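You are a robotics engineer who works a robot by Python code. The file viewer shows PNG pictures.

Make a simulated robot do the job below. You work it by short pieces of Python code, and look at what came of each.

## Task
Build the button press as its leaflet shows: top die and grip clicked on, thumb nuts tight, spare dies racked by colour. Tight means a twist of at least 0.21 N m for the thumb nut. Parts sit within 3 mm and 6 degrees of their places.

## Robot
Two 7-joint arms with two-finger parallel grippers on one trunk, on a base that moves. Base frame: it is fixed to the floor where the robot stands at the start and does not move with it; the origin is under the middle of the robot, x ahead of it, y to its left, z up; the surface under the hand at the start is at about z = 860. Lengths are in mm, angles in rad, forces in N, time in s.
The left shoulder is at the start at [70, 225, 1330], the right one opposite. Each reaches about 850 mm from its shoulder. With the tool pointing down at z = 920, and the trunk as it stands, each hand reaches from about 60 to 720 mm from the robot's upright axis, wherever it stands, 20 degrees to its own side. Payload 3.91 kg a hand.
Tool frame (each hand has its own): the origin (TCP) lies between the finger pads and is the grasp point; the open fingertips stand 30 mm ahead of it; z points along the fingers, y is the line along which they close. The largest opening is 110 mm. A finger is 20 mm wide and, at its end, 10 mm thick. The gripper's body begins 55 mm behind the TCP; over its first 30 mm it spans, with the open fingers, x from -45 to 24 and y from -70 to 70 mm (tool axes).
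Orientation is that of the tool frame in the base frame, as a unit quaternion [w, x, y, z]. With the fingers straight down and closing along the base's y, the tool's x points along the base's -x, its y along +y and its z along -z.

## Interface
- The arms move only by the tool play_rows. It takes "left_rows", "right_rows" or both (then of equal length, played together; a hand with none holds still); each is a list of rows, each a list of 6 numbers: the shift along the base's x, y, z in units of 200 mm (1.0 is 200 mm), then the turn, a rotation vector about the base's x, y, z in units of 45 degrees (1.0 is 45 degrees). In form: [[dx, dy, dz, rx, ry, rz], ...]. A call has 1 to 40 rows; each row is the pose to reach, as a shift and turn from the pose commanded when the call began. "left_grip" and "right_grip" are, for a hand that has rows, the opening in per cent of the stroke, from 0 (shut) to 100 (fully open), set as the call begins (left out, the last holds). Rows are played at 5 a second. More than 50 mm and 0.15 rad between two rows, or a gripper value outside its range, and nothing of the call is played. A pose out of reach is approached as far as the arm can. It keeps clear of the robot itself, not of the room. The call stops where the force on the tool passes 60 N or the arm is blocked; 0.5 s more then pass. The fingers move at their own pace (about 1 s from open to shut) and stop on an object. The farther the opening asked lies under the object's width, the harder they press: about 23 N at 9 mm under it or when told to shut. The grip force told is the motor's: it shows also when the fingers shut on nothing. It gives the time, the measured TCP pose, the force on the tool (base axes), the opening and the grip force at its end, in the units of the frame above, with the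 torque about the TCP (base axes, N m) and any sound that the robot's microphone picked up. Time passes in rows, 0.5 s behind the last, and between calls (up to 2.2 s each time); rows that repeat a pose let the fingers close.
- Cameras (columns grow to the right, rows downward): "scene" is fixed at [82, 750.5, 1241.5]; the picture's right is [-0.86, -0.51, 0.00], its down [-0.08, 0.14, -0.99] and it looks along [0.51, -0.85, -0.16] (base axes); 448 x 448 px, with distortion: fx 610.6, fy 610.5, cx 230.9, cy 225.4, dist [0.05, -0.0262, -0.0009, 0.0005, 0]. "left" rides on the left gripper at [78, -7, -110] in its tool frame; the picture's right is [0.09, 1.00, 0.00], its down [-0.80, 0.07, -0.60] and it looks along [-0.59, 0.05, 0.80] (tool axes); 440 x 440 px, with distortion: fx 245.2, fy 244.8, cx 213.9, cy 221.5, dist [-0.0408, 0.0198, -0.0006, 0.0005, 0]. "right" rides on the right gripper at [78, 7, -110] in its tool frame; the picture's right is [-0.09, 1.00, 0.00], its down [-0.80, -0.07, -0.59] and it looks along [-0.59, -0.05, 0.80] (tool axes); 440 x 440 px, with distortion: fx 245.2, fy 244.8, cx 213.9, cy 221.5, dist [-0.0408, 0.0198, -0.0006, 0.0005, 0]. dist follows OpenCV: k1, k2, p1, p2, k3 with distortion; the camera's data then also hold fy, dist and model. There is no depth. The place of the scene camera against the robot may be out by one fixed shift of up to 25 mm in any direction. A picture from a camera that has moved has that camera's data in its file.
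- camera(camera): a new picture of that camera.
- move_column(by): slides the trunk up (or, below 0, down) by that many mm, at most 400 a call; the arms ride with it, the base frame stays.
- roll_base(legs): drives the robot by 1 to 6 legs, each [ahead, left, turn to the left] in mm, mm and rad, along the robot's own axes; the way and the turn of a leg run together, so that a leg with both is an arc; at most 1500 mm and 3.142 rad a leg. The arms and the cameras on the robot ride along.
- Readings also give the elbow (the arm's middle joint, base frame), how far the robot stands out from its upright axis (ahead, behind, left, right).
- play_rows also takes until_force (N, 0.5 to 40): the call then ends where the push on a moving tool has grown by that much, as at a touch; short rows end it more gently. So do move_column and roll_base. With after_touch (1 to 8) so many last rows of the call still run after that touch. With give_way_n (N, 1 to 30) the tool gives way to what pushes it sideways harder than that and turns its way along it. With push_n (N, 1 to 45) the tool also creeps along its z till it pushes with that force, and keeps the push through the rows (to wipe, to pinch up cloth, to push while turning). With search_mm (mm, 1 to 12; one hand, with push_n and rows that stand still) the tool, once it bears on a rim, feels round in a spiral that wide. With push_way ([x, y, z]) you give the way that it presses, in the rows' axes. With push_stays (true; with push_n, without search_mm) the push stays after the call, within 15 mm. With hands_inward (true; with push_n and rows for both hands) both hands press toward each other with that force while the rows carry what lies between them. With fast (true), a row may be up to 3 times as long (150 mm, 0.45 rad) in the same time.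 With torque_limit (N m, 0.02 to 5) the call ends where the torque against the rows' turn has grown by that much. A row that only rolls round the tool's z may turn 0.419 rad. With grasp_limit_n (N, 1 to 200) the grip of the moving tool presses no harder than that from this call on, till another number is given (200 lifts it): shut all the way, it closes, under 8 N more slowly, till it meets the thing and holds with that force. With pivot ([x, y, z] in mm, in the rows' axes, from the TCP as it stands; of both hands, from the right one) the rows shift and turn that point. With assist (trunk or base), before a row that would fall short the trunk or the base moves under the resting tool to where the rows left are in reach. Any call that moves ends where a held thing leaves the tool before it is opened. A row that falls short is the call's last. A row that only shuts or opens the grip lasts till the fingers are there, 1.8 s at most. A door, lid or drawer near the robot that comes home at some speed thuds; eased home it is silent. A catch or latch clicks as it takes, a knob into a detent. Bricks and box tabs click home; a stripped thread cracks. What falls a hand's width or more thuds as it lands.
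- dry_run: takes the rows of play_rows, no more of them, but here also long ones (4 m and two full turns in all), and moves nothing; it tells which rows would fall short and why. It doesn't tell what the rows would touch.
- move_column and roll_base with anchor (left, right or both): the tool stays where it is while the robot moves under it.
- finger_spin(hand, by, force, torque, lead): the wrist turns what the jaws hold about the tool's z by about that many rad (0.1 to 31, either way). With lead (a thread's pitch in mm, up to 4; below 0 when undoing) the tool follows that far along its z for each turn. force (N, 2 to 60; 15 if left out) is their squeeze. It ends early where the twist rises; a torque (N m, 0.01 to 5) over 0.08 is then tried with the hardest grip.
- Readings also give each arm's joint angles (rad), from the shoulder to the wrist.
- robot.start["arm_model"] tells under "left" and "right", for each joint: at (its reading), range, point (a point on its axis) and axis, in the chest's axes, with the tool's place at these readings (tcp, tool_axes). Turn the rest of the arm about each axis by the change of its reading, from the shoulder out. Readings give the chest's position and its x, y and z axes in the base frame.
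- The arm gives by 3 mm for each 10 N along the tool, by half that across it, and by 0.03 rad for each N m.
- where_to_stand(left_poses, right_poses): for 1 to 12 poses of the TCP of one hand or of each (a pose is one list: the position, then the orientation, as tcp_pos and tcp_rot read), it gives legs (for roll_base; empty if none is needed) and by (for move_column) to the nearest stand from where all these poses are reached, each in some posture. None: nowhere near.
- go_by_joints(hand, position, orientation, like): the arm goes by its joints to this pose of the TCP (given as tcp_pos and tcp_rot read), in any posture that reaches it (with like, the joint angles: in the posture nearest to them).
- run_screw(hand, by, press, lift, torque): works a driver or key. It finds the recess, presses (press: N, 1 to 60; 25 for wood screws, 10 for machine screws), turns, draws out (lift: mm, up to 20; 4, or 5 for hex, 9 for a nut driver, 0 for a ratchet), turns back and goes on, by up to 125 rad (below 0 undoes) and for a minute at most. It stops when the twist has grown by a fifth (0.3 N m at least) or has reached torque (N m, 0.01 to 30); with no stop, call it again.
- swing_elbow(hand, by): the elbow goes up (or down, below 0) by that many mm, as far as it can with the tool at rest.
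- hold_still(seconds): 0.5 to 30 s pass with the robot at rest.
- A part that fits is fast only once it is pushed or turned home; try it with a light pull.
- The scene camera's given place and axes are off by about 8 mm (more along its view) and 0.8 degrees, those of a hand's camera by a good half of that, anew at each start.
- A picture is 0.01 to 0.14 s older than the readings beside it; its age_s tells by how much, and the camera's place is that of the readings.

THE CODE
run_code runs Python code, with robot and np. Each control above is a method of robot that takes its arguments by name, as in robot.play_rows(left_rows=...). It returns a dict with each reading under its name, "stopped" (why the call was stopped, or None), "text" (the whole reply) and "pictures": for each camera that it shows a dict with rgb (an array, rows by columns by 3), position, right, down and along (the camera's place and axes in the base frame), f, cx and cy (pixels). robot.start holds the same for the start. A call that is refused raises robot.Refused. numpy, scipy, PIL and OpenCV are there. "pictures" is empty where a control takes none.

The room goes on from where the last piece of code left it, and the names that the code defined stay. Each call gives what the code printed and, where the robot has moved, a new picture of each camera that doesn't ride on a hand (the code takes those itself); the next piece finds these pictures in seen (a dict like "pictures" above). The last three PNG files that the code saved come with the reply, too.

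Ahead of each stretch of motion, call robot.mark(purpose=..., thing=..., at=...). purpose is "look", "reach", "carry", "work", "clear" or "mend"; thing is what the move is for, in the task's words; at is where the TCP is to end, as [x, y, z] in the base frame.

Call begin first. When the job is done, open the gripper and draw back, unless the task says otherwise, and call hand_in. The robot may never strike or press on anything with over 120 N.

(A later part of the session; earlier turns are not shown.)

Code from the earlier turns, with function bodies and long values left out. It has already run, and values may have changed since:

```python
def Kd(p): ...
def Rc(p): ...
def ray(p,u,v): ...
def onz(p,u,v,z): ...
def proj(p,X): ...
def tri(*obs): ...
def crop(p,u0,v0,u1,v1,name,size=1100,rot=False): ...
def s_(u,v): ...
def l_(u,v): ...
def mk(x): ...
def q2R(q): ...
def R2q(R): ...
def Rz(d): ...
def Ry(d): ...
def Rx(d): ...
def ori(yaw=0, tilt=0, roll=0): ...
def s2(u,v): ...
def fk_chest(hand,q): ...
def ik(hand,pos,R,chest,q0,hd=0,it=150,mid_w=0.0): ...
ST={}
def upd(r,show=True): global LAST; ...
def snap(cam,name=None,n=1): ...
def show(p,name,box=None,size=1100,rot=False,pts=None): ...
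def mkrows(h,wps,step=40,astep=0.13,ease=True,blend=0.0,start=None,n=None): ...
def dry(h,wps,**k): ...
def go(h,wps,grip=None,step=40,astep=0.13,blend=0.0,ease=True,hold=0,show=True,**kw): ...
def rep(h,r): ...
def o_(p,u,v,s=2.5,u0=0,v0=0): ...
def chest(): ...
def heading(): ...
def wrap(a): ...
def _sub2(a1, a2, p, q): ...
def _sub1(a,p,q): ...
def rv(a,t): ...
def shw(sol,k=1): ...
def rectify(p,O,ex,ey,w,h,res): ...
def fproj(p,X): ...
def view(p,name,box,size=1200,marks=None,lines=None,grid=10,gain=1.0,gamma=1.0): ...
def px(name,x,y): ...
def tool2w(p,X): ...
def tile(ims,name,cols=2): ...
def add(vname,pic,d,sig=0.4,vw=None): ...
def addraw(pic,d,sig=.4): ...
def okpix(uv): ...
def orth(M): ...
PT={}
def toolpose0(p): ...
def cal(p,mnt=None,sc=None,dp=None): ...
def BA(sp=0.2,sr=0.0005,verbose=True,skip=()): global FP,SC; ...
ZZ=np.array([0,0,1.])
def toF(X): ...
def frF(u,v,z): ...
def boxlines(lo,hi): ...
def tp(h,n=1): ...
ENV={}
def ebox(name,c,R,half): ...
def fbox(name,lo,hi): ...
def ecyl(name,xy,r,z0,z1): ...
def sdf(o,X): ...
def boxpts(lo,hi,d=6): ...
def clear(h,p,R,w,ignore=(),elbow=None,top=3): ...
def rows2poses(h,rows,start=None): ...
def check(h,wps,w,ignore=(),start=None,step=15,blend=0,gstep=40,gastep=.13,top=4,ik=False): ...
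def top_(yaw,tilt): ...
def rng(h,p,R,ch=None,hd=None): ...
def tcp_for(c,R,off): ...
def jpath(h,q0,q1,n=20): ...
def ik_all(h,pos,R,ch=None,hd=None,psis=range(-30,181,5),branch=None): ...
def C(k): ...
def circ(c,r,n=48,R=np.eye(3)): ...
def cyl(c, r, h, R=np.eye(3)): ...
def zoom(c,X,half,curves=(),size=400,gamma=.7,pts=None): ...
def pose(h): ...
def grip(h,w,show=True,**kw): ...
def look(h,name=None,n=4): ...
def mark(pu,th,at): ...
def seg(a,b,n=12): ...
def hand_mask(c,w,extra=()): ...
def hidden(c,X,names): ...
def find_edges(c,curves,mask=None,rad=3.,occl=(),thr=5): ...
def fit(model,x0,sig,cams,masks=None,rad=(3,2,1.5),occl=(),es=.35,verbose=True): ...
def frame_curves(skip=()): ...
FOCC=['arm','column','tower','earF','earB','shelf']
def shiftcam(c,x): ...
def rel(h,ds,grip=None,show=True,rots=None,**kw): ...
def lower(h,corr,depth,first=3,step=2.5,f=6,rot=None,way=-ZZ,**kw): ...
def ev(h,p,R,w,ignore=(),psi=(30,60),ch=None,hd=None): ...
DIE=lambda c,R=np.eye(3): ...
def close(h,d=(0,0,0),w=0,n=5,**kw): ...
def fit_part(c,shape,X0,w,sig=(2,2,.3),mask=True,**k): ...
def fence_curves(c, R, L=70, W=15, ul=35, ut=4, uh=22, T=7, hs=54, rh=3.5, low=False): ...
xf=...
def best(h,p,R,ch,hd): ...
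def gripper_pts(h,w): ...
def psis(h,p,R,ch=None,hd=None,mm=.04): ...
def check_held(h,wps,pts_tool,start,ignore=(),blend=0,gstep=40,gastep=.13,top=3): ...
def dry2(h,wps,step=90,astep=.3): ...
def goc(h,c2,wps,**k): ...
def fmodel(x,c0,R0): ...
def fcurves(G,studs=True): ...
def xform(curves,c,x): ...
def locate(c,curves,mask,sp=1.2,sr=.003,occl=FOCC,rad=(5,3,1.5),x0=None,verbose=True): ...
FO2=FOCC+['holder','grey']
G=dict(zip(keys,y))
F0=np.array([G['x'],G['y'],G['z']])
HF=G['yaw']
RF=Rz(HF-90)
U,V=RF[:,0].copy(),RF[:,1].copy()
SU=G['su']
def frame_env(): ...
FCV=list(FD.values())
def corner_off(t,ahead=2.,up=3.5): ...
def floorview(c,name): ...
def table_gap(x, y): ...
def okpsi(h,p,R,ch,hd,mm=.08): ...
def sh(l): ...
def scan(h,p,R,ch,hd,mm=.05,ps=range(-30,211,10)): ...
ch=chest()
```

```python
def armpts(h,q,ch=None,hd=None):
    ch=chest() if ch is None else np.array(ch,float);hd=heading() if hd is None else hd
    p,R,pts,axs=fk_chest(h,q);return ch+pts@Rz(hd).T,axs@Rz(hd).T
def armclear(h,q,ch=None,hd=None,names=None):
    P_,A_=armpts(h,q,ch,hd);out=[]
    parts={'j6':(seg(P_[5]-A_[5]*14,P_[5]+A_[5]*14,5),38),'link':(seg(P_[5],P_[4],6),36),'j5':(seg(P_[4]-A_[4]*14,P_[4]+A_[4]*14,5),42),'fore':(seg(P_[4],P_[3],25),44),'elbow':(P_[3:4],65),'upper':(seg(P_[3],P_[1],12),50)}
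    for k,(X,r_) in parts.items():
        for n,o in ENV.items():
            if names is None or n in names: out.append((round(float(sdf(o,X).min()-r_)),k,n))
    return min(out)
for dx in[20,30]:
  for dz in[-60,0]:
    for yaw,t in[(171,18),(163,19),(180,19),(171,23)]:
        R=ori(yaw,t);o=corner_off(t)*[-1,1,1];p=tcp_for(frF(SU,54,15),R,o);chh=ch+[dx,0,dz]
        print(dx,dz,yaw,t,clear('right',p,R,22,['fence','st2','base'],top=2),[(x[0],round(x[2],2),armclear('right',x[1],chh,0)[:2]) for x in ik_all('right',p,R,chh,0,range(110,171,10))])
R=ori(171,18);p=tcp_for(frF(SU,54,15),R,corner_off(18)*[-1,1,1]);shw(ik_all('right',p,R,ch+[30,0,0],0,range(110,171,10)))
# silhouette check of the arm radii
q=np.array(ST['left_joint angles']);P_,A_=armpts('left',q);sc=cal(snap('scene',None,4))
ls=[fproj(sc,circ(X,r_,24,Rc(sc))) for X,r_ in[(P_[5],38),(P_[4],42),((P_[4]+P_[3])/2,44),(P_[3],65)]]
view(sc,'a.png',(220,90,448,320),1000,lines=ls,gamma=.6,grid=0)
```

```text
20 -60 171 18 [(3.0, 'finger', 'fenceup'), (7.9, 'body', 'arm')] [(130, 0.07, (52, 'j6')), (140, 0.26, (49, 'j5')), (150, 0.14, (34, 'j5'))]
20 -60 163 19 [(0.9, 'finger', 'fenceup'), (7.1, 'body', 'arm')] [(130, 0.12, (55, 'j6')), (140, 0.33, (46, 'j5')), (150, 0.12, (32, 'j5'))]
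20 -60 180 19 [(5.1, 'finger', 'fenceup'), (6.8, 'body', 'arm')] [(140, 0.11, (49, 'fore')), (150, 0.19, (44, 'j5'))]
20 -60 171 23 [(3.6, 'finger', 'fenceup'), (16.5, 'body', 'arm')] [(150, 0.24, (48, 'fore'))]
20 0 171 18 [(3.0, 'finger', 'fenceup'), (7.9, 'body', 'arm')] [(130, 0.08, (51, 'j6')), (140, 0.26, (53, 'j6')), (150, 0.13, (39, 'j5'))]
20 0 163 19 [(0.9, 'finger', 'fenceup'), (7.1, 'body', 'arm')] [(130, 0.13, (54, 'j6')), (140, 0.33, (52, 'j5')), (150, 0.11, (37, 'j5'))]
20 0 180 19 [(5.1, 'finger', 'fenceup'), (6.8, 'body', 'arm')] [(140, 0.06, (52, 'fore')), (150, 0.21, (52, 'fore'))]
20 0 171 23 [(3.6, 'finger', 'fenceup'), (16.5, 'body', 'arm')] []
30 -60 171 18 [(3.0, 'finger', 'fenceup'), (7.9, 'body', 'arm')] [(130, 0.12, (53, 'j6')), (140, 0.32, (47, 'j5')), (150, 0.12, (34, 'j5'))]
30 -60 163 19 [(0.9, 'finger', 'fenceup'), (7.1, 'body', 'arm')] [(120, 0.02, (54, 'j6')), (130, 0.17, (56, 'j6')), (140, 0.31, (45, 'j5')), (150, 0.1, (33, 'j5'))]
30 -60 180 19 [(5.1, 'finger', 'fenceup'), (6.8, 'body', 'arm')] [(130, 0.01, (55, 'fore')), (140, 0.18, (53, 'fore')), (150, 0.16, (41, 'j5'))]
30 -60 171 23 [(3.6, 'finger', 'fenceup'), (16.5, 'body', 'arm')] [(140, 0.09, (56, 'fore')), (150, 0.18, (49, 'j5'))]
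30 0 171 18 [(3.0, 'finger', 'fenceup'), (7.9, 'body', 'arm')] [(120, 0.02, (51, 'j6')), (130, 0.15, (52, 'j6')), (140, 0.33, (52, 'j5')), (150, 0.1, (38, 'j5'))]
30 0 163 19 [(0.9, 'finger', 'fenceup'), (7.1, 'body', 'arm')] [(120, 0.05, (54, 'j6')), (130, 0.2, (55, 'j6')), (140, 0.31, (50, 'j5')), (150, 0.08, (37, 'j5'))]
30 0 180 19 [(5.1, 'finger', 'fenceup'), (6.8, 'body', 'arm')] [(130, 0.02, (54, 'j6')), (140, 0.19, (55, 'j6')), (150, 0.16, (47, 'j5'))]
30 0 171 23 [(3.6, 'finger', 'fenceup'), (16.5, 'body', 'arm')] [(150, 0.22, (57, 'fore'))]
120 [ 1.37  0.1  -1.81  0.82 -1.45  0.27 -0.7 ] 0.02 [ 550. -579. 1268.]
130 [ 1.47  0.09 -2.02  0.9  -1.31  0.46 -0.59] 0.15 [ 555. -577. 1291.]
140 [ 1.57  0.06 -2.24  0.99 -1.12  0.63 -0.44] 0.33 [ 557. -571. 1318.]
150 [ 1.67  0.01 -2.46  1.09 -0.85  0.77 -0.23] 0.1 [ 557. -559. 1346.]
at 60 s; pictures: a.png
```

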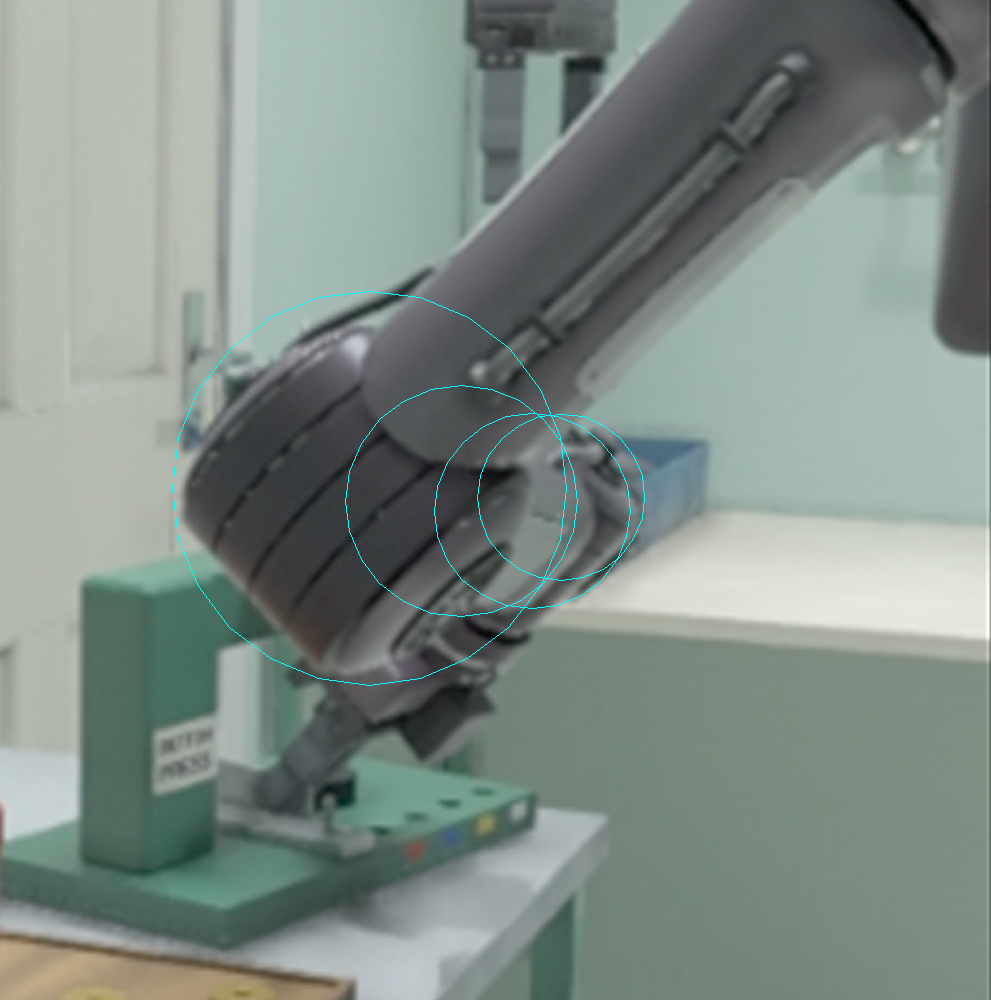

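```python
mark('clear','fence',pose('left')[0]-pose('left')[1][:,2]*75);grip('left',16,show=False)
p,R=pose('left');go('left',[(p-R[:,2]*75,None)],step=35,show=False)
c=look('left','L16',6);c2=locate(c,FCV,hand_mask(c,16),occl=FO2+['fence','fenceup'])
xx=fit(lambda x:fence_curves(frF(*x[:3]),RF@Rz(x[3]),*xf[4:9]),[SU,0,7,0],[1,1,1,.5],[c2],[hand_mask(c,16)],occl=FOCC)
view(c2,'a.png',(40,20,400,290),1200,lines=[fproj(c2,l) for l in FCV+fence_curves(frF(*xx[:3]),RF@Rz(xx[3]),*xf[4:9])],grid=20,gamma=.7)
WO=corner_off(32,1.8,3.6);Rg=top_(26,32);g=tcp_for(PT['w2'],Rg,WO)
print(ev('left',g,Rg,28,['w2','tray']))
w=[([560,-300,1030],top_(-10,36)),([650,-160,1030],top_(15,32)),(g+[-8,-8,75],Rg)]
check('left',w,28,blend=.8);dry('left',w+[(g,Rg)],blend=.8)
mark('reach','washer',g)
go('left',w,grip=28,blend=.8,step=45)
```

```text
fit n 188 med 0.15 x [-0.485  0.568 -0.957  0.001  0.001  0.001] sd [0.129 0.178 0.117 0.001 0.001 0.001]
fit n 64 med 0.14 x [-74.229  -0.046   7.264  -0.052] sd [0.091 0.387 0.889 0.183]
([[(1.1, 'body', 'grip'), (6.2, 'finger', 'rail'), (6.7, 'finger', 'table')]], (-20, 130, 14, [0.26, 0.64, -0.51, 1.66, -0.59, -1.18, -1.53], 0.82))
clear [(29.7, 'finger', 'arm', [587.0, -258.0, 1030.0]), (29.7, 'finger', 'column', [587.0, -258.0, 1030.0]), (31.3, 'body', 'grip', [692.0, -85.0, 972.0]), (48.6, 'finger', 'st1', [556.0, -394.0, 981.0])]
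13 every row is in reach
t=65.3 stop=None left p=[691.1026659  -82.48737426 973.91082922] z=[ 0.47   0.23  -0.852] x=[0.766 0.374 0.523] F=[0.3, 0.4, 0.7] M=[-0.01, 0.01, 0.01] w=27.4 gf=0.1 q=[0.07, 0.36, -0.26, 1.9, 0.12, -1.46, -2.48]
  >> left joints allow a turn about the tool's z of: [2.443, -3.142]
at 65 s; pictures: scene, a.png
```

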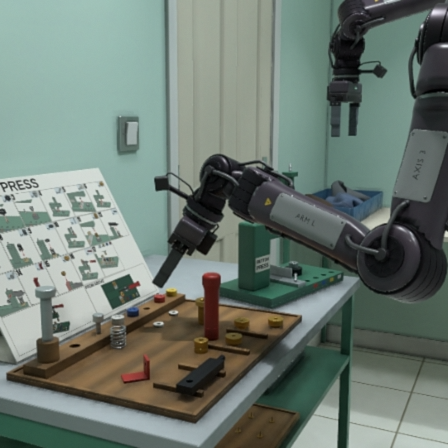

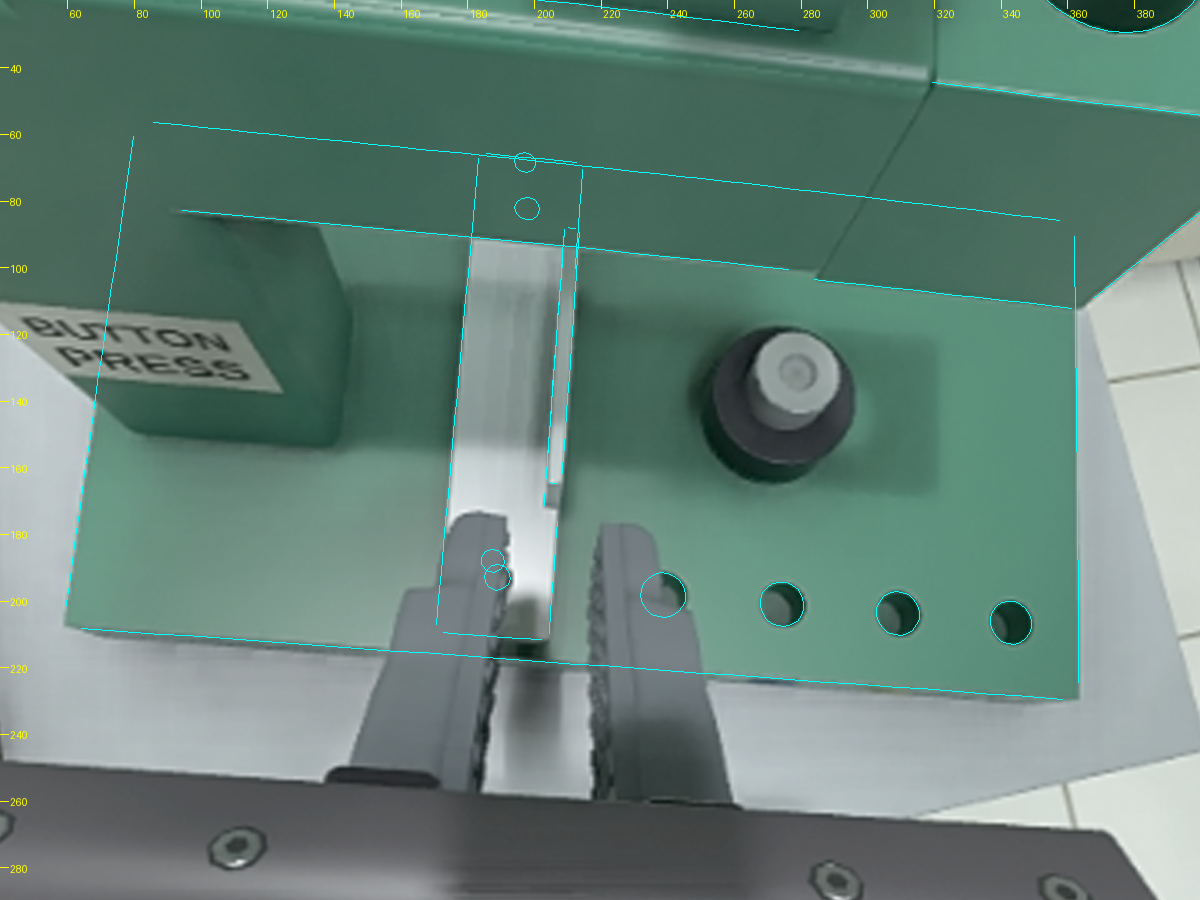

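```python
SU=-74.4;frame_env();fbox('fence',(SU-15,-70,0),(SU+15,70,7));fbox('fenceup',(SU+11,-34,7),(SU+15,34,29))
print(armclear('left',ST['left_joint angles']))
r=upd(robot.roll_base(legs=[[22,-1,0.092]],anchor='left'),False);rep('left',r);print(r['robot x, y, heading'],r['chest position'],r['right_tcp_pos'])
c=look('left','L17',6)
WSH=lambda x,R=np.eye(3):[circ(x,9,32,R),circ(x,3.5,16,R)]
for t,yaw in[(29,8),(29,0),(30,-8)]:
    WO=corner_off(t,1.8,3.6);Rg=top_(yaw,t);g=tcp_for(PT['w2'],Rg,WO);print(t,yaw,clear('left',g,Rg,28,['w2','tray','table']),[(x[0],armclear('left',x[1])) for x in ik_all('left',g,Rg,psis=[0,20,40],branch='A')])
    Rp=top_(HF,t);print('  ',clear('left',tcp_for(frF(SU,-54,35),Rp,WO),Rp,18,['st1']),clear('left',tcp_for(frF(SU,-54,11),Rp,WO),Rp,26,['st1','fence']))
view(c,'a.png',(0,0,440,290),1200,lines=[fproj(c,l) for l in WSH(PT['w2'])+WSH(PT['w1'])+DIE(PT['blue'])+DIE(PT['white'])+DIE(PT['red'])],grid=20)
```

```text
(94, 'j5', 'grip')
t=67.2 stop=None left p=[692.1654014  -83.76586891 972.87515837] z=[ 0.473  0.229 -0.851] x=[0.765 0.373 0.526] F=[0.1, 0.0, 0.3] M=[-0.03, -0.01, 0.01] w=27.4 gf=0.0 q=[0.11, 0.36, -0.38, 1.9, 0.1, -1.47, -2.44]
[175.1, -344.5, 0.091] [181.0, -341.5, 1331.4] [669.7, -686.2, 1219.1]
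29 8 [(6.7, 'body', 'grip'), (11.8, 'wrist', 'grip'), (12.1, 'finger', 'rail')] [(20, (42, 'j5', 'grip')), (40, (46, 'j6', 'grip'))]
   [(6.7, 'cam', 'shelf'), (12.8, 'finger', 'fenceup'), (15.7, 'cam', 'earF')] [(4.3, 'finger', 'fenceup'), (7.4, 'finger', 'base'), (15.7, 'cam', 'earF')]
29 0 [(8.1, 'body', 'grip'), (10.4, 'wrist', 'grip'), (10.5, 'finger', 'rail')] [(20, (48, 'j6', 'grip')), (40, (46, 'j6', 'grip'))]
   [(6.7, 'cam', 'shelf'), (12.8, 'finger', 'fenceup'), (15.7, 'cam', 'earF')] [(4.3, 'finger', 'fenceup'), (7.4, 'finger', 'base'), (15.7, 'cam', 'earF')]
30 -8 [(5.8, 'body', 'grip'), (7.7, 'finger', 'rail'), (8.8, 'wrist', 'grip')] [(20, (46, 'j6', 'grip')), (40, (44, 'j6', 'grip'))]
   [(8.4, 'cam', 'shelf'), (13.1, 'finger', 'fenceup'), (19.0, 'cam', 'earF')] [(4.5, 'finger', 'fenceup'), (7.4, 'finger', 'base'), (19.0, 'cam', 'earF')]
at 67 s; pictures: scene, a.png
```

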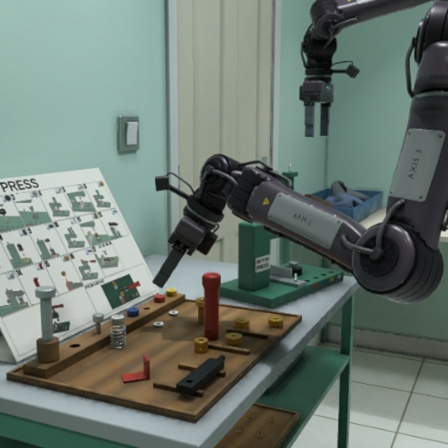

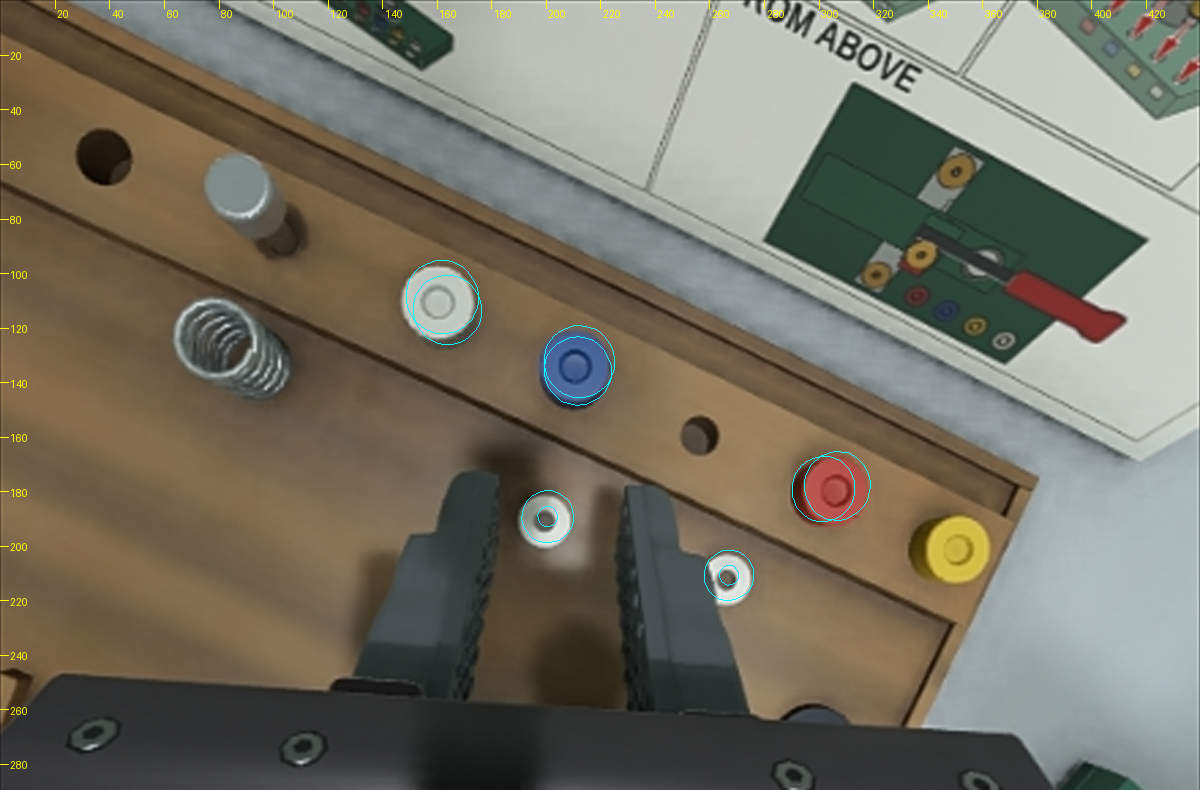

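```python
def traycurves(names):
    o=[]
    for n in names:
        if n in('w1','w2'): o+=WSH(PT[n])
        elif n in('red','blue','yellow','white'): o+=[circ(PT[n],10.8,32),circ(PT[n],4.7,16)]
    return o
c2=locate(c,traycurves(['w1','w2','red','blue','yellow','white']),hand_mask(c,28),occl=(),sr=.002,rad=(3,2))
WO=corner_off(29.5,1.8,3.6);Rg=top_(2,29.5);g=tcp_for(PT['w2'],Rg,WO)
mark('reach','washer',g)
w=[(g+[0,0,40],Rg),(g+[0,0,9],Rg)];check('left',w,28,['w2'])
goc('left',c2,w,step=25)
c=look('left','L18',6);c2=locate(c,traycurves(['w1','w2','red','blue','yellow','white']),hand_mask(c,28),occl=(),sr=.002,rad=(3,2))
Xw=fit_part(c2,WSH,PT['w2'],28,sig=(1,1,.3));g=tcp_for(Xw,c2['R'],WO);d=g-c2['tcp'];print(d,clear('left',g,c2['R'],28,['w2','tray','table']))
view(c2,'a.png',(60,60,380,290),1000,lines=[fproj(c2,l) for l in traycurves(['w1','w2','red','blue','yellow','white'])],grid=20)
```

```text
fit n 261 med 0.23 x [ 2.152 -0.314 -0.734 -0.     0.001  0.   ] sd [0.222 0.229 0.277 0.002 0.002 0.001]
clear [(7.3, 'body', 'grip', [700.0, -73.0, 917.0]), (9.7, 'finger', 'tray', [700.0, -73.0, 907.0]), (12.2, 'finger', 'rail', [700.0, -73.0, 907.0]), (19.8, 'finger', 'blue', [700.0, -73.0, 917.0])]
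t=68.8 stop=None left p=[697.15440896 -72.74485547 908.84703339] z=[ 0.494  0.018 -0.869] x=[0.869 0.033 0.494] F=[0.7, -0.2, 0.0] M=[-0.04, 0.02, 0.02] w=27.4 gf=0.0 q=[0.02, 0.21, -0.04, 1.74, -0.51, -1.18, -2.57]
  >> left joints allow a turn about the tool's z of: [1.745, -1.745]
fit n 294 med 0.3 x [ 2.273 -0.346 -1.433 -0.004  0.011  0.001] sd [0.127 0.131 0.229 0.002 0.004 0.001]
fit n 50 med 0.28 x [707.977 -72.938 870.184] sd [0.128 0.128 0.32 ]
[ 0.84497558 -0.03860035 -9.60762702] [(8.0, 'body', 'grip'), (10.8, 'wrist', 'grip'), (11.4, 'finger', 'rail')]
at 69 s; pictures: scene, a.png
```

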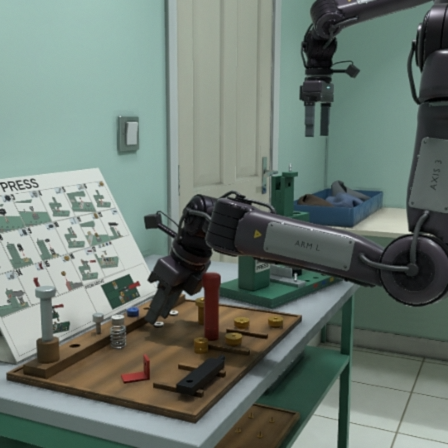

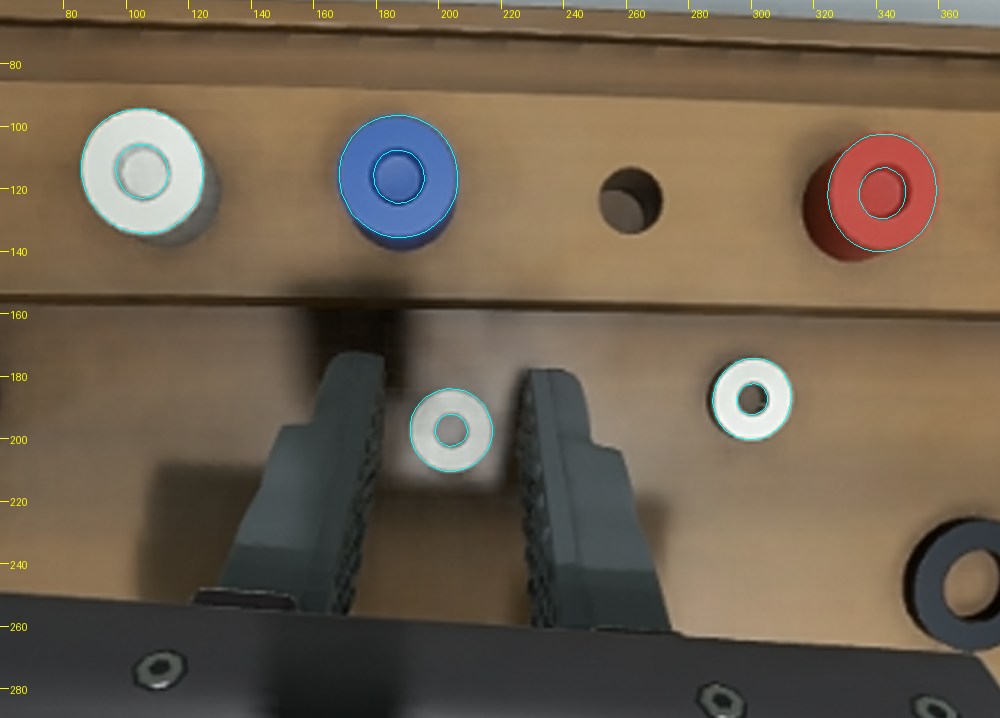

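```python
lower('left',[d[0],d[1],0],-d[2]+3.5,first=4,step=1.5,f=2.5)
ct=look('left');print('tips z',tool2w(ct,[-10,0,30])[0])
close('left',[0,0,.5],n=4)
cg=look('left','g_w2',4)
Xw=fit_part(cg,WSH,tool2w(cg,WO)[0],18,sig=(2,2,1))
woff=cg['R'].T@(Xw-cg['tcp']);print(woff,WO)
view(cg,'a.png',(150,140,260,250),700,lines=[fproj(cg,l) for l in WSH(Xw)],grid=20)
```

```text
t=70.9 stop=stopped in row 8 (left hand): the force on the tool changed by as much as was asked; the commanded pose now lies on the row's line, as far along as the tool got left p=[699.53240366 -73.28463472 898.57192585] z=[ 0.495  0.02  -0.869] x=[0.868 0.034 0.495] F=[1.1, -0.4, 1.7] M=[-0.03, -0.06, 0.0] w=27.5 gf=0.3 q=[0.03, 0.23, -0.07, 1.72, -0.49, -1.15, -2.56]
  >> left joints allow a turn about the tool's z of: [2.269, -1.571]
  >> stopped in row 8 (left hand): the force on the tool changed by as much as was asked; the commanded pose now lies on the row's line, as far along as the tool got
tips z [706.0172681  -73.09603745 867.48299117]
t=72.3 stop=None left p=[699.12702455 -73.41054043 898.9757265 ] z=[ 0.494  0.022 -0.869] x=[0.868 0.034 0.495] F=[0.3, -0.5, -0.2] M=[-0.01, 0.02, 0.02] w=15.9 gf=22.8 q=[0.03, 0.23, -0.07, 1.72, -0.49, -1.16, -2.56]
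  >> left joints allow a turn about the tool's z of: [2.269, -1.571]
fit n 50 med 0.35 x [706.11  -73.153 870.717] sd [0.127 0.161 1.422]
[-8.14077629 -0.00121353 27.79775873] [-6.66063493  0.         27.7530819 ]
at 72 s; pictures: scene, a.png
```

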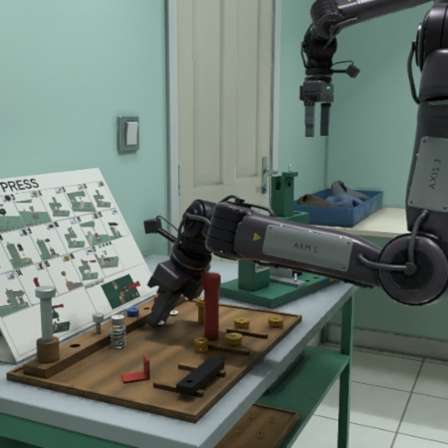

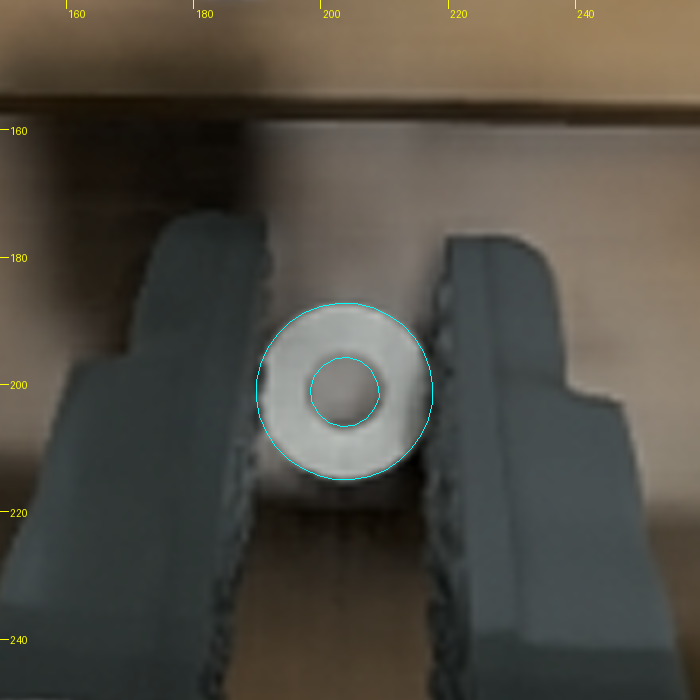

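```python
ENV.pop('w2');wR=cg['R'].T@np.eye(3)
Rp=top_(HF-3,31);hov=tcp_for(frF(SU,-54,25.5+4+6),Rp,woff);p,R=pose('left')
w=[(p+[4,0,60],None),([690,-130,1030],top_(0,30)),([575,-270,1035],top_(-10,31)),([545,-385,985],Rp),(hov+[-8,0,10],Rp),(hov,Rp)]
check('left',w,16,['tray','table'],blend=.7);dry('left',w,blend=.7)
mark('carry','washer',hov-[0,0,24])
go('left',w,blend=.7,step=42);print(ST['left_elbow'])
c=look('left','L19',6)
Xw=fit_part(c,WSH,tool2w(c,woff)[0],18,sig=(1,1,1));print(c['R'].T@(Xw-c['tcp']))
G['su']=SU;FD=fcurves(G);FCV=[v for k,v in FD.items() if k not in('st1','st2')]
c2=locate(c,FCV,hand_mask(c,16),occl=FO2+['fence','fenceup']);Xw2=tool2w(c2,c['R'].T@(Xw-c['tcp']))[0];print(toF(Xw2))
view(c2,'a.png',(0,0,440,290),1300,lines=[fproj(c2,l) for l in FCV],grid=20,gamma=.8)
tile([view(c2,None,(170,170,240,240),600,lines=[fproj(c2,l) for l in WSH(Xw2)+[FD['st1']]],grid=10),view(c2,None,(170,170,240,240),600)],'b.png')
```

```text
clear [(6.7, 'body', 'grip', [700.0, -73.0, 911.0]), (8.7, 'finger', 'st1', [581.0, -396.0, 945.0]), (9.5, 'cam', 'shelf', [581.0, -396.0, 945.0]), (14.0, 'finger', 'fenceup', [581.0, -396.0, 945.0])]
15 every row is in reach
t=75.6 stop=None left p=[ 579.09685203 -395.64814705  945.87643567] z=[ 0.499 -0.111 -0.86 ] x=[ 0.84  -0.183  0.511] F=[-0.2, -0.6, -0.8] M=[-0.01, 0.01, -0.03] w=15.9 gf=23.1 q=[0.42, 0.22, -1.11, 1.85, -0.63, -1.44, -1.65]
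  >> left joints allow a turn about the tool's z of: [3.142, -4.363]
[352.4, -50.3, 1064.0]
fit n 45 med 0.38 x [ 586.325 -397.284  917.322] sd [0.123 0.176 1.461]
[-8.41700954 -0.15099615 28.47477628]
fit n 157 med 0.18 x [ 1.22  -0.038 -0.003  0.002  0.002 -0.001] sd [0.068 0.108 0.151 0.001 0.001 0.001]
[-74.46513491 -54.98645875  35.66990321]
at 76 s; pictures: scene, a.png, b.png
```

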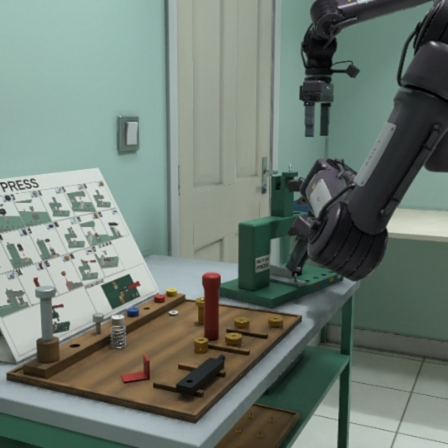

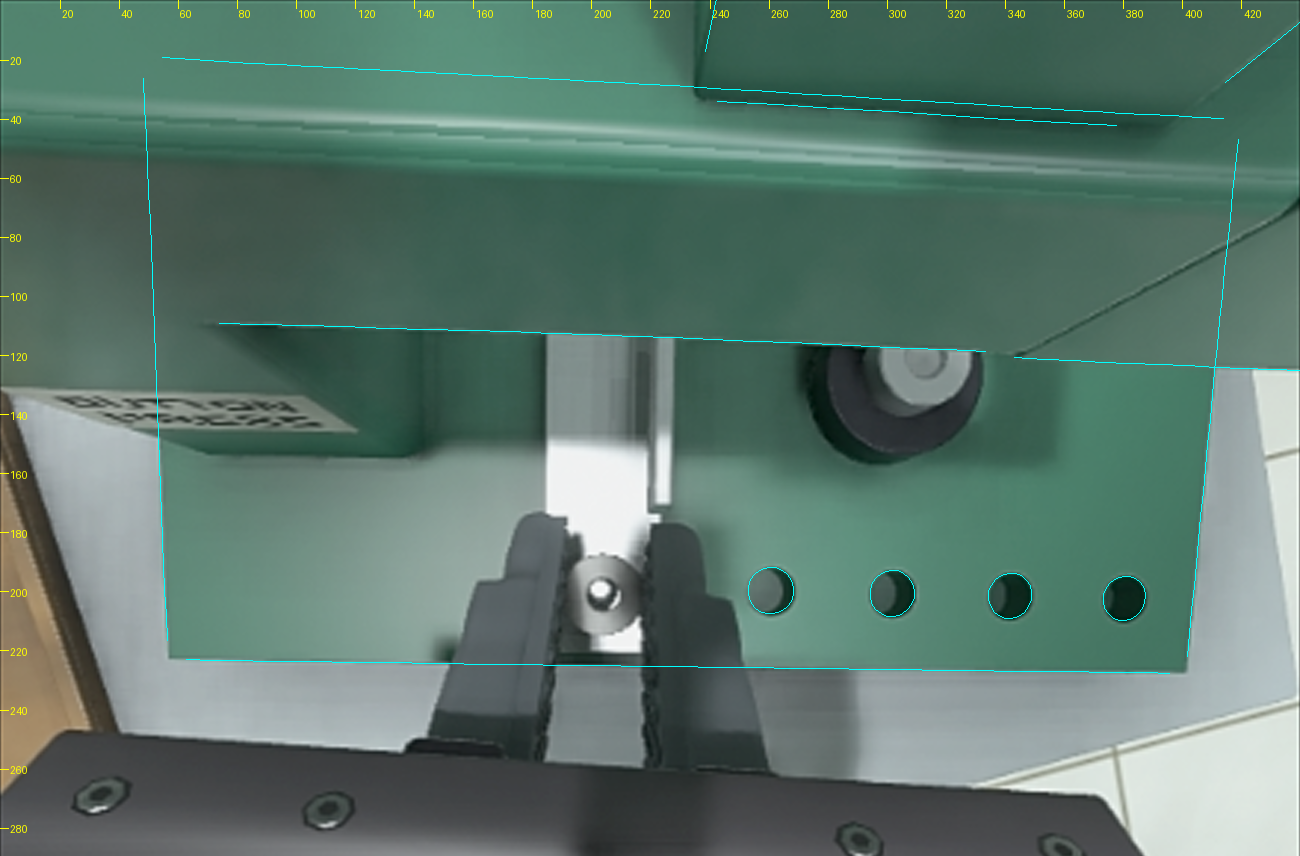

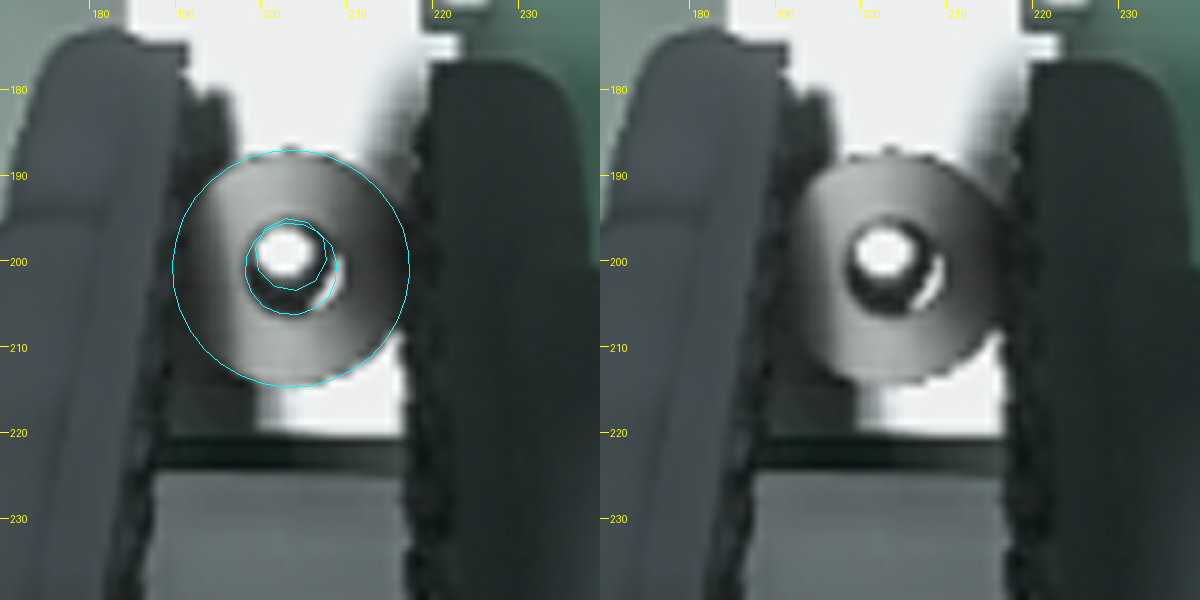

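```python
SU=-74.7;frame_env()
e=toF(Xw2);lower('left',(SU-e[0])*.8*U+(-54-e[1])*.8*V,e[2]-11+1,first=2,step=2.4,f=3)
c=look('left',None,4);c2=locate(c,FCV,hand_mask(c,16),occl=FO2+['fence','fenceup'])
Xw=fit_part(c2,WSH,tool2w(c2,woff)[0],18,sig=(1,1,1));print(toF(Xw),toF(tool2w(c2,[-10,0,30])[0]))
view(c2,'b.png',(160,160,250,250),600,lines=[fproj(c2,l) for l in WSH(Xw)])
```

```text
t=78.4 stop=stopped in row 12 (left hand): the force on the tool changed by as much as was asked; the commanded pose now lies on the row's line, as far along as the tool got left p=[ 580.17822934 -396.912828    925.19333662] z=[ 0.497 -0.109 -0.861] x=[ 0.841 -0.184  0.509] F=[-0.1, 0.6, 0.0] M=[0.01, -0.01, 0.01] w=15.9 gf=23.3 q=[0.48, 0.25, -1.2, 1.8, -0.59, -1.38, -1.61]
  >> left joints allow a turn about the tool's z of: [3.142, -4.014]
  >> stopped in row 12 (left hand): the force on the tool changed by as much as was asked; the commanded pose now lies on the row's line, as far along as the tool got
fit n 152 med 0.22 x [ 1.526  0.714  0.198  0.004  0.    -0.001] sd [0.076 0.207 0.142 0.002 0.001 0.001]
fit n 42 med 0.33 x [ 588.905 -397.935  896.731] sd [0.131 0.187 1.166]
[-74.04560063 -53.47010694  15.10126388] [-74.05655777 -54.14709112  12.76694965]
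at 78 s; pictures: scene, b.png
```

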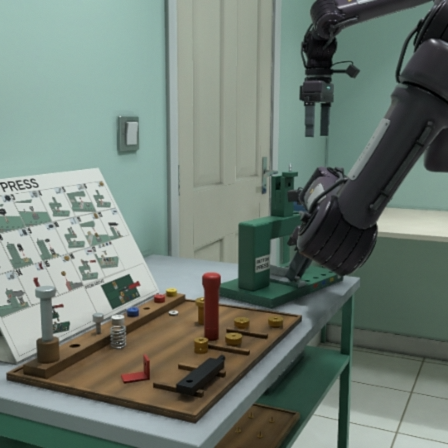

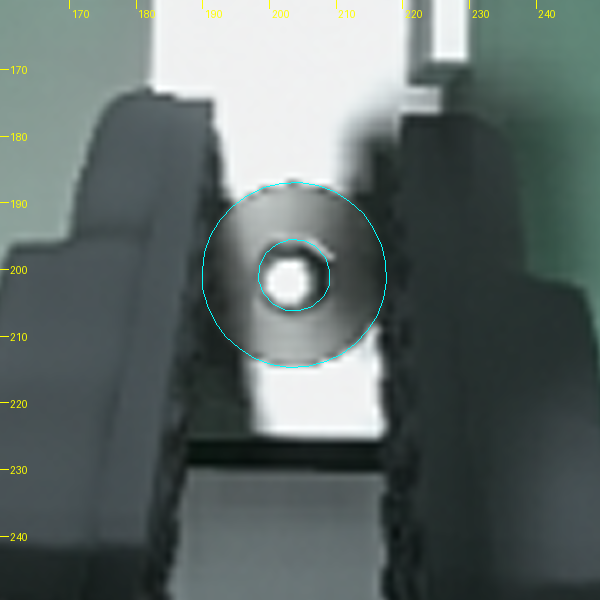

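```python
rel('left',[-.6*U-.5*V+ZZ*.3,-.6*U-.5*V]+[-.6*U-.5*V-ZZ*z for z in(1.2,2.4,3.6,4.8,5.6)],until_force=3)
c=look('left',None,4);c2=locate(c,FCV,hand_mask(c,16),occl=FO2+['fence','fenceup'])
Xw=fit_part(c2,WSH,tool2w(c2,woff)[0],18,sig=(1,1,1));print(toF(Xw),toF(tool2w(c2,[-10,0,30])[0]))
view(c2,'b.png',(160,160,250,250),600,lines=[fproj(c2,l) for l in WSH(Xw)])
```

```text
t=80.3 stop=stopped in row 7 (left hand): the force on the tool changed by as much as was asked; the commanded pose now lies on the row's line, as far along as the tool got left p=[ 580.87800812 -395.79115524  923.16633747] z=[ 0.497 -0.11  -0.861] x=[ 0.841 -0.183  0.509] F=[0.4, 0.3, 0.0] M=[0.01, 0.03, 0.02] w=15.9 gf=22.7 q=[0.48, 0.25, -1.2, 1.79, -0.58, -1.37, -1.6]
  >> left joints allow a turn about the tool's z of: [3.142, -4.014]
  >> stopped in row 7 (left hand): the force on the tool changed by as much as was asked; the commanded pose now lies on the row's line, as far along as the tool got
fit n 153 med 0.19 x [ 1.121 -0.162 -0.317  0.003  0.002 -0.001] sd [0.072 0.202 0.138 0.002 0.001 0.001]
fit n 39 med 0.32 x [ 589.141 -397.544  894.439] sd [0.135 0.196 1.152]
[-74.46889914 -53.29852119  12.80908471] [-74.56047664 -53.98798797  10.44663455]
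at 80 s; pictures: scene, b.png
```

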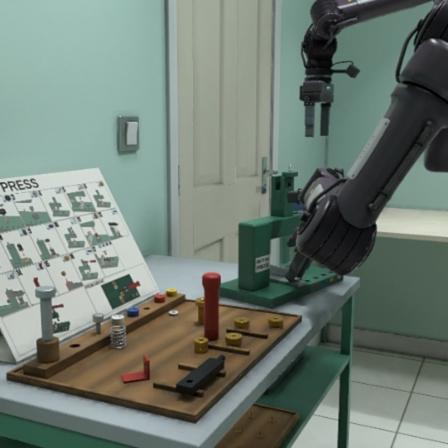

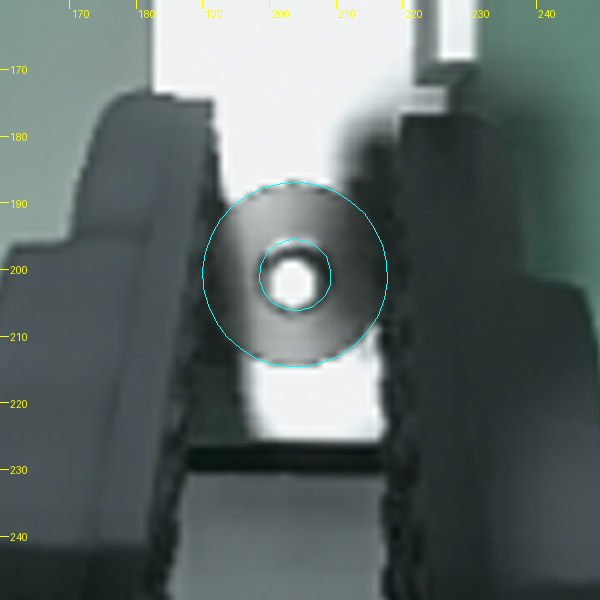

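```python
p,R=pose('left');mark('clear','washer',p+[-20,0,50]);grip('left',26,show=False)
go('left',[(p+[-4,0,14],None),(p+[-32,3,52],None)],step=25,show=False)
c=look('left','L20',6);c2=locate(c,FCV,hand_mask(c,26),occl=FO2+['fence','fenceup'])
sc=cal(snap('scene',None,8))
tile([zoom(c2,frF(SU,-54,11),25,WSH(frF(SU,-54,11)),600),zoom(sc,frF(SU,-54,11),30,cyl(frF(SU,-54,11),9,4),600)],'a.png')
NT=35
NO=corner_off(NT,1.5,9.0)
for n in['nutA','nutB','nutC']: ecyl(n,PT[n],14,866,880)
for yaw in[-15,0,15]:
    Rg=top_(yaw,NT);g=tcp_for(PT['nutC'],Rg,NO);print(yaw,clear('left',g,Rg,40,['nutC']),psis('left',g,Rg))
WO2=corner_off(18,3.5,3.4)*[-1,1,1]
for yaw in[6,20,30]:
    R=ori(yaw,18);g=tcp_for(PT['w1'],R,WO2);print(yaw,clear('right',g,R,26,['w1','tray','table']),[(x[0],round(x[2],2),armclear('right',x[1])[0]) for x in ik_all('right',g,R,psis=range(0,171,15),branch='A')])
```

```text
fit n 170 med 0.16 x [ 0.346 -0.773  0.345  0.002 -0.    -0.002] sd [0.109 0.265 0.158 0.002 0.001 0.001]
-15 [(4.9, 'finger', 'tray'), (10.9, 'finger', 'table'), (17.7, 'finger', 'grip')] [0, 10, 20, 30, 40, 50, 60, 70, 80, 90, 100, 110]
0 [(4.9, 'finger', 'tray'), (10.9, 'finger', 'table'), (16.8, 'finger', 'tdie')] [10, 20, 30, 40, 50, 60, 70, 80, 90, 100, 110]
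15 [(4.9, 'finger', 'tray'), (10.9, 'finger', 'table'), (12.0, 'finger', 'grip')] [-20, -10, 20, 30, 40, 50, 60, 70, 80, 90, 100, 110]
6 [(5.5, 'finger', 'rail'), (14.4, 'finger', 'red'), (31.4, 'finger', 'ring')] [(15, 0.03, 59), (30, 0.07, 52), (45, 0.07, 48), (60, 0.05, 52), (75, 0.02, 62)]
20 [(0.5, 'finger', 'rail'), (10.1, 'finger', 'red'), (32.2, 'finger', 'yellow')] [(15, 0.07, 45), (30, 0.11, 44), (45, 0.12, 35), (60, 0.11, 38), (75, 0.09, 48), (90, 0.06, 61), (105, 0.03, 76)]
30 [(-2.4, 'finger', 'rail'), (6.7, 'finger', 'red'), (29.4, 'finger', 'bush')] [(0, 0.0, 55), (15, 0.09, 36), (30, 0.13, 37), (45, 0.14, 27), (60, 0.14, 29), (75, 0.12, 40), (90, 0.1, 53), (105, 0.08, 67), (120, 0.04, 83), (135, 0.0, 92)]
at 83 s; pictures: scene, a.png
```

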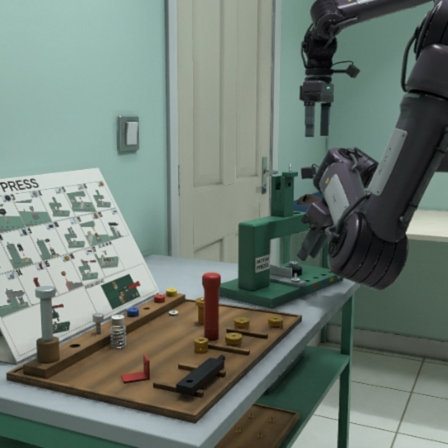

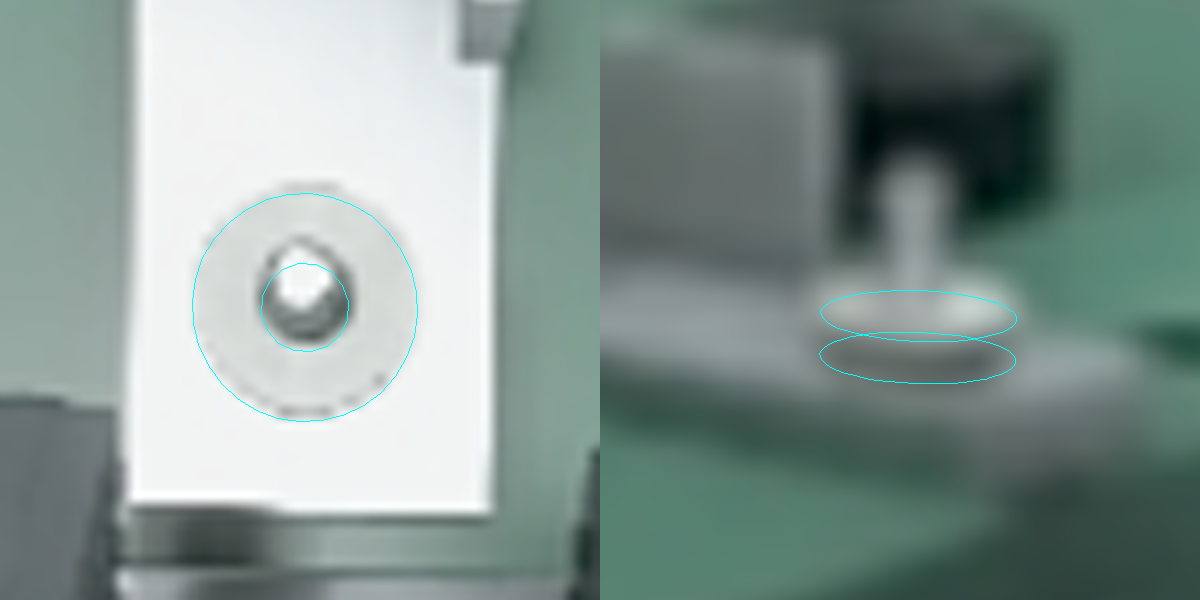

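```python
ecyl('wF',frF(SU,-54,0),9,F0[2]+7,F0[2]+11.5)
R=ori(14,18);g=tcp_for(PT['w1'],R,WO2);shw(ik_all('right',g,R,psis=range(0,171,15),branch='A'))
print(robot.where_to_stand(right_poses=[list(g)+R2q(R)])['text'])
Rb=ori(171,18);gb=tcp_for(frF(SU,54,15),Rb,WO2)
ch=chest()
for d_,dh in[((0,0,0),0),((0,0,-80),0),((-6,60,0),0),((-10,100,0),0),((-10,100,-60),0),((0,0,0),8)]:
    f=lambda p,R:[(x[0],round(x[2],2)) for x in ik_all('right',p,R,ch+d_,heading()+dh,range(30,171,20),'A')]
    print(d_,dh,f(g,R),f(gb,Rb))
```

```text
15 [ 0.64 -0.35 -0.76  0.83 -0.09 -1.27  0.76] 0.06 [ 436. -432. 1117.]
30 [ 0.75 -0.31 -0.84  0.77 -0.48 -1.21  1.18] 0.09 [ 460. -439. 1134.]
45 [ 0.86 -0.3  -0.94  0.69 -0.72 -1.1   1.47] 0.1 [ 479. -437. 1156.]
60 [ 0.95 -0.32 -1.07  0.61 -0.85 -0.97  1.68] 0.08 [ 492. -431. 1177.]
75 [ 1.03 -0.34 -1.22  0.54 -0.94 -0.82  1.85] 0.06 [ 499. -422. 1196.]
90 [ 1.1  -0.37 -1.38  0.49 -0.99 -0.67  1.99] 0.03 [ 502. -413. 1212.]
legs: [[0.0, 0.0, 0.262]]
by: -100.0
(0, 0, 0) 0 [(30, 0.09), (50, 0.09), (70, 0.07), (90, 0.03)] [(130, 0.22), (150, 0.06)]
(0, 0, -80) 0 [(50, 0.09), (70, 0.09), (90, 0.09), (110, 0.06), (130, 0.02)] [(130, 0.16), (150, 0.08)]
(-6, 60, 0) 0 [(30, 0.26), (50, 0.29), (70, 0.3), (90, 0.28), (110, 0.24), (130, 0.16), (150, 0.02)] [(130, 0.2), (150, 0.05)]
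(-10, 100, 0) 0 [(30, 0.36), (50, 0.4), (70, 0.36), (90, 0.37), (110, 0.38), (130, 0.29), (150, 0.01)] [(130, 0.18), (150, 0.05)]
(-10, 100, -60) 0 [(30, 0.27), (50, 0.13), (70, 0.14), (90, 0.21), (110, 0.34), (130, 0.24)] [(130, 0.13), (150, 0.02)]
(0, 0, 0) 8 [(30, 0.27), (50, 0.29), (70, 0.29), (90, 0.28), (110, 0.24), (130, 0.17)] [(110, 0.04), (130, 0.33)]
at 83 s; pictures: scene
```

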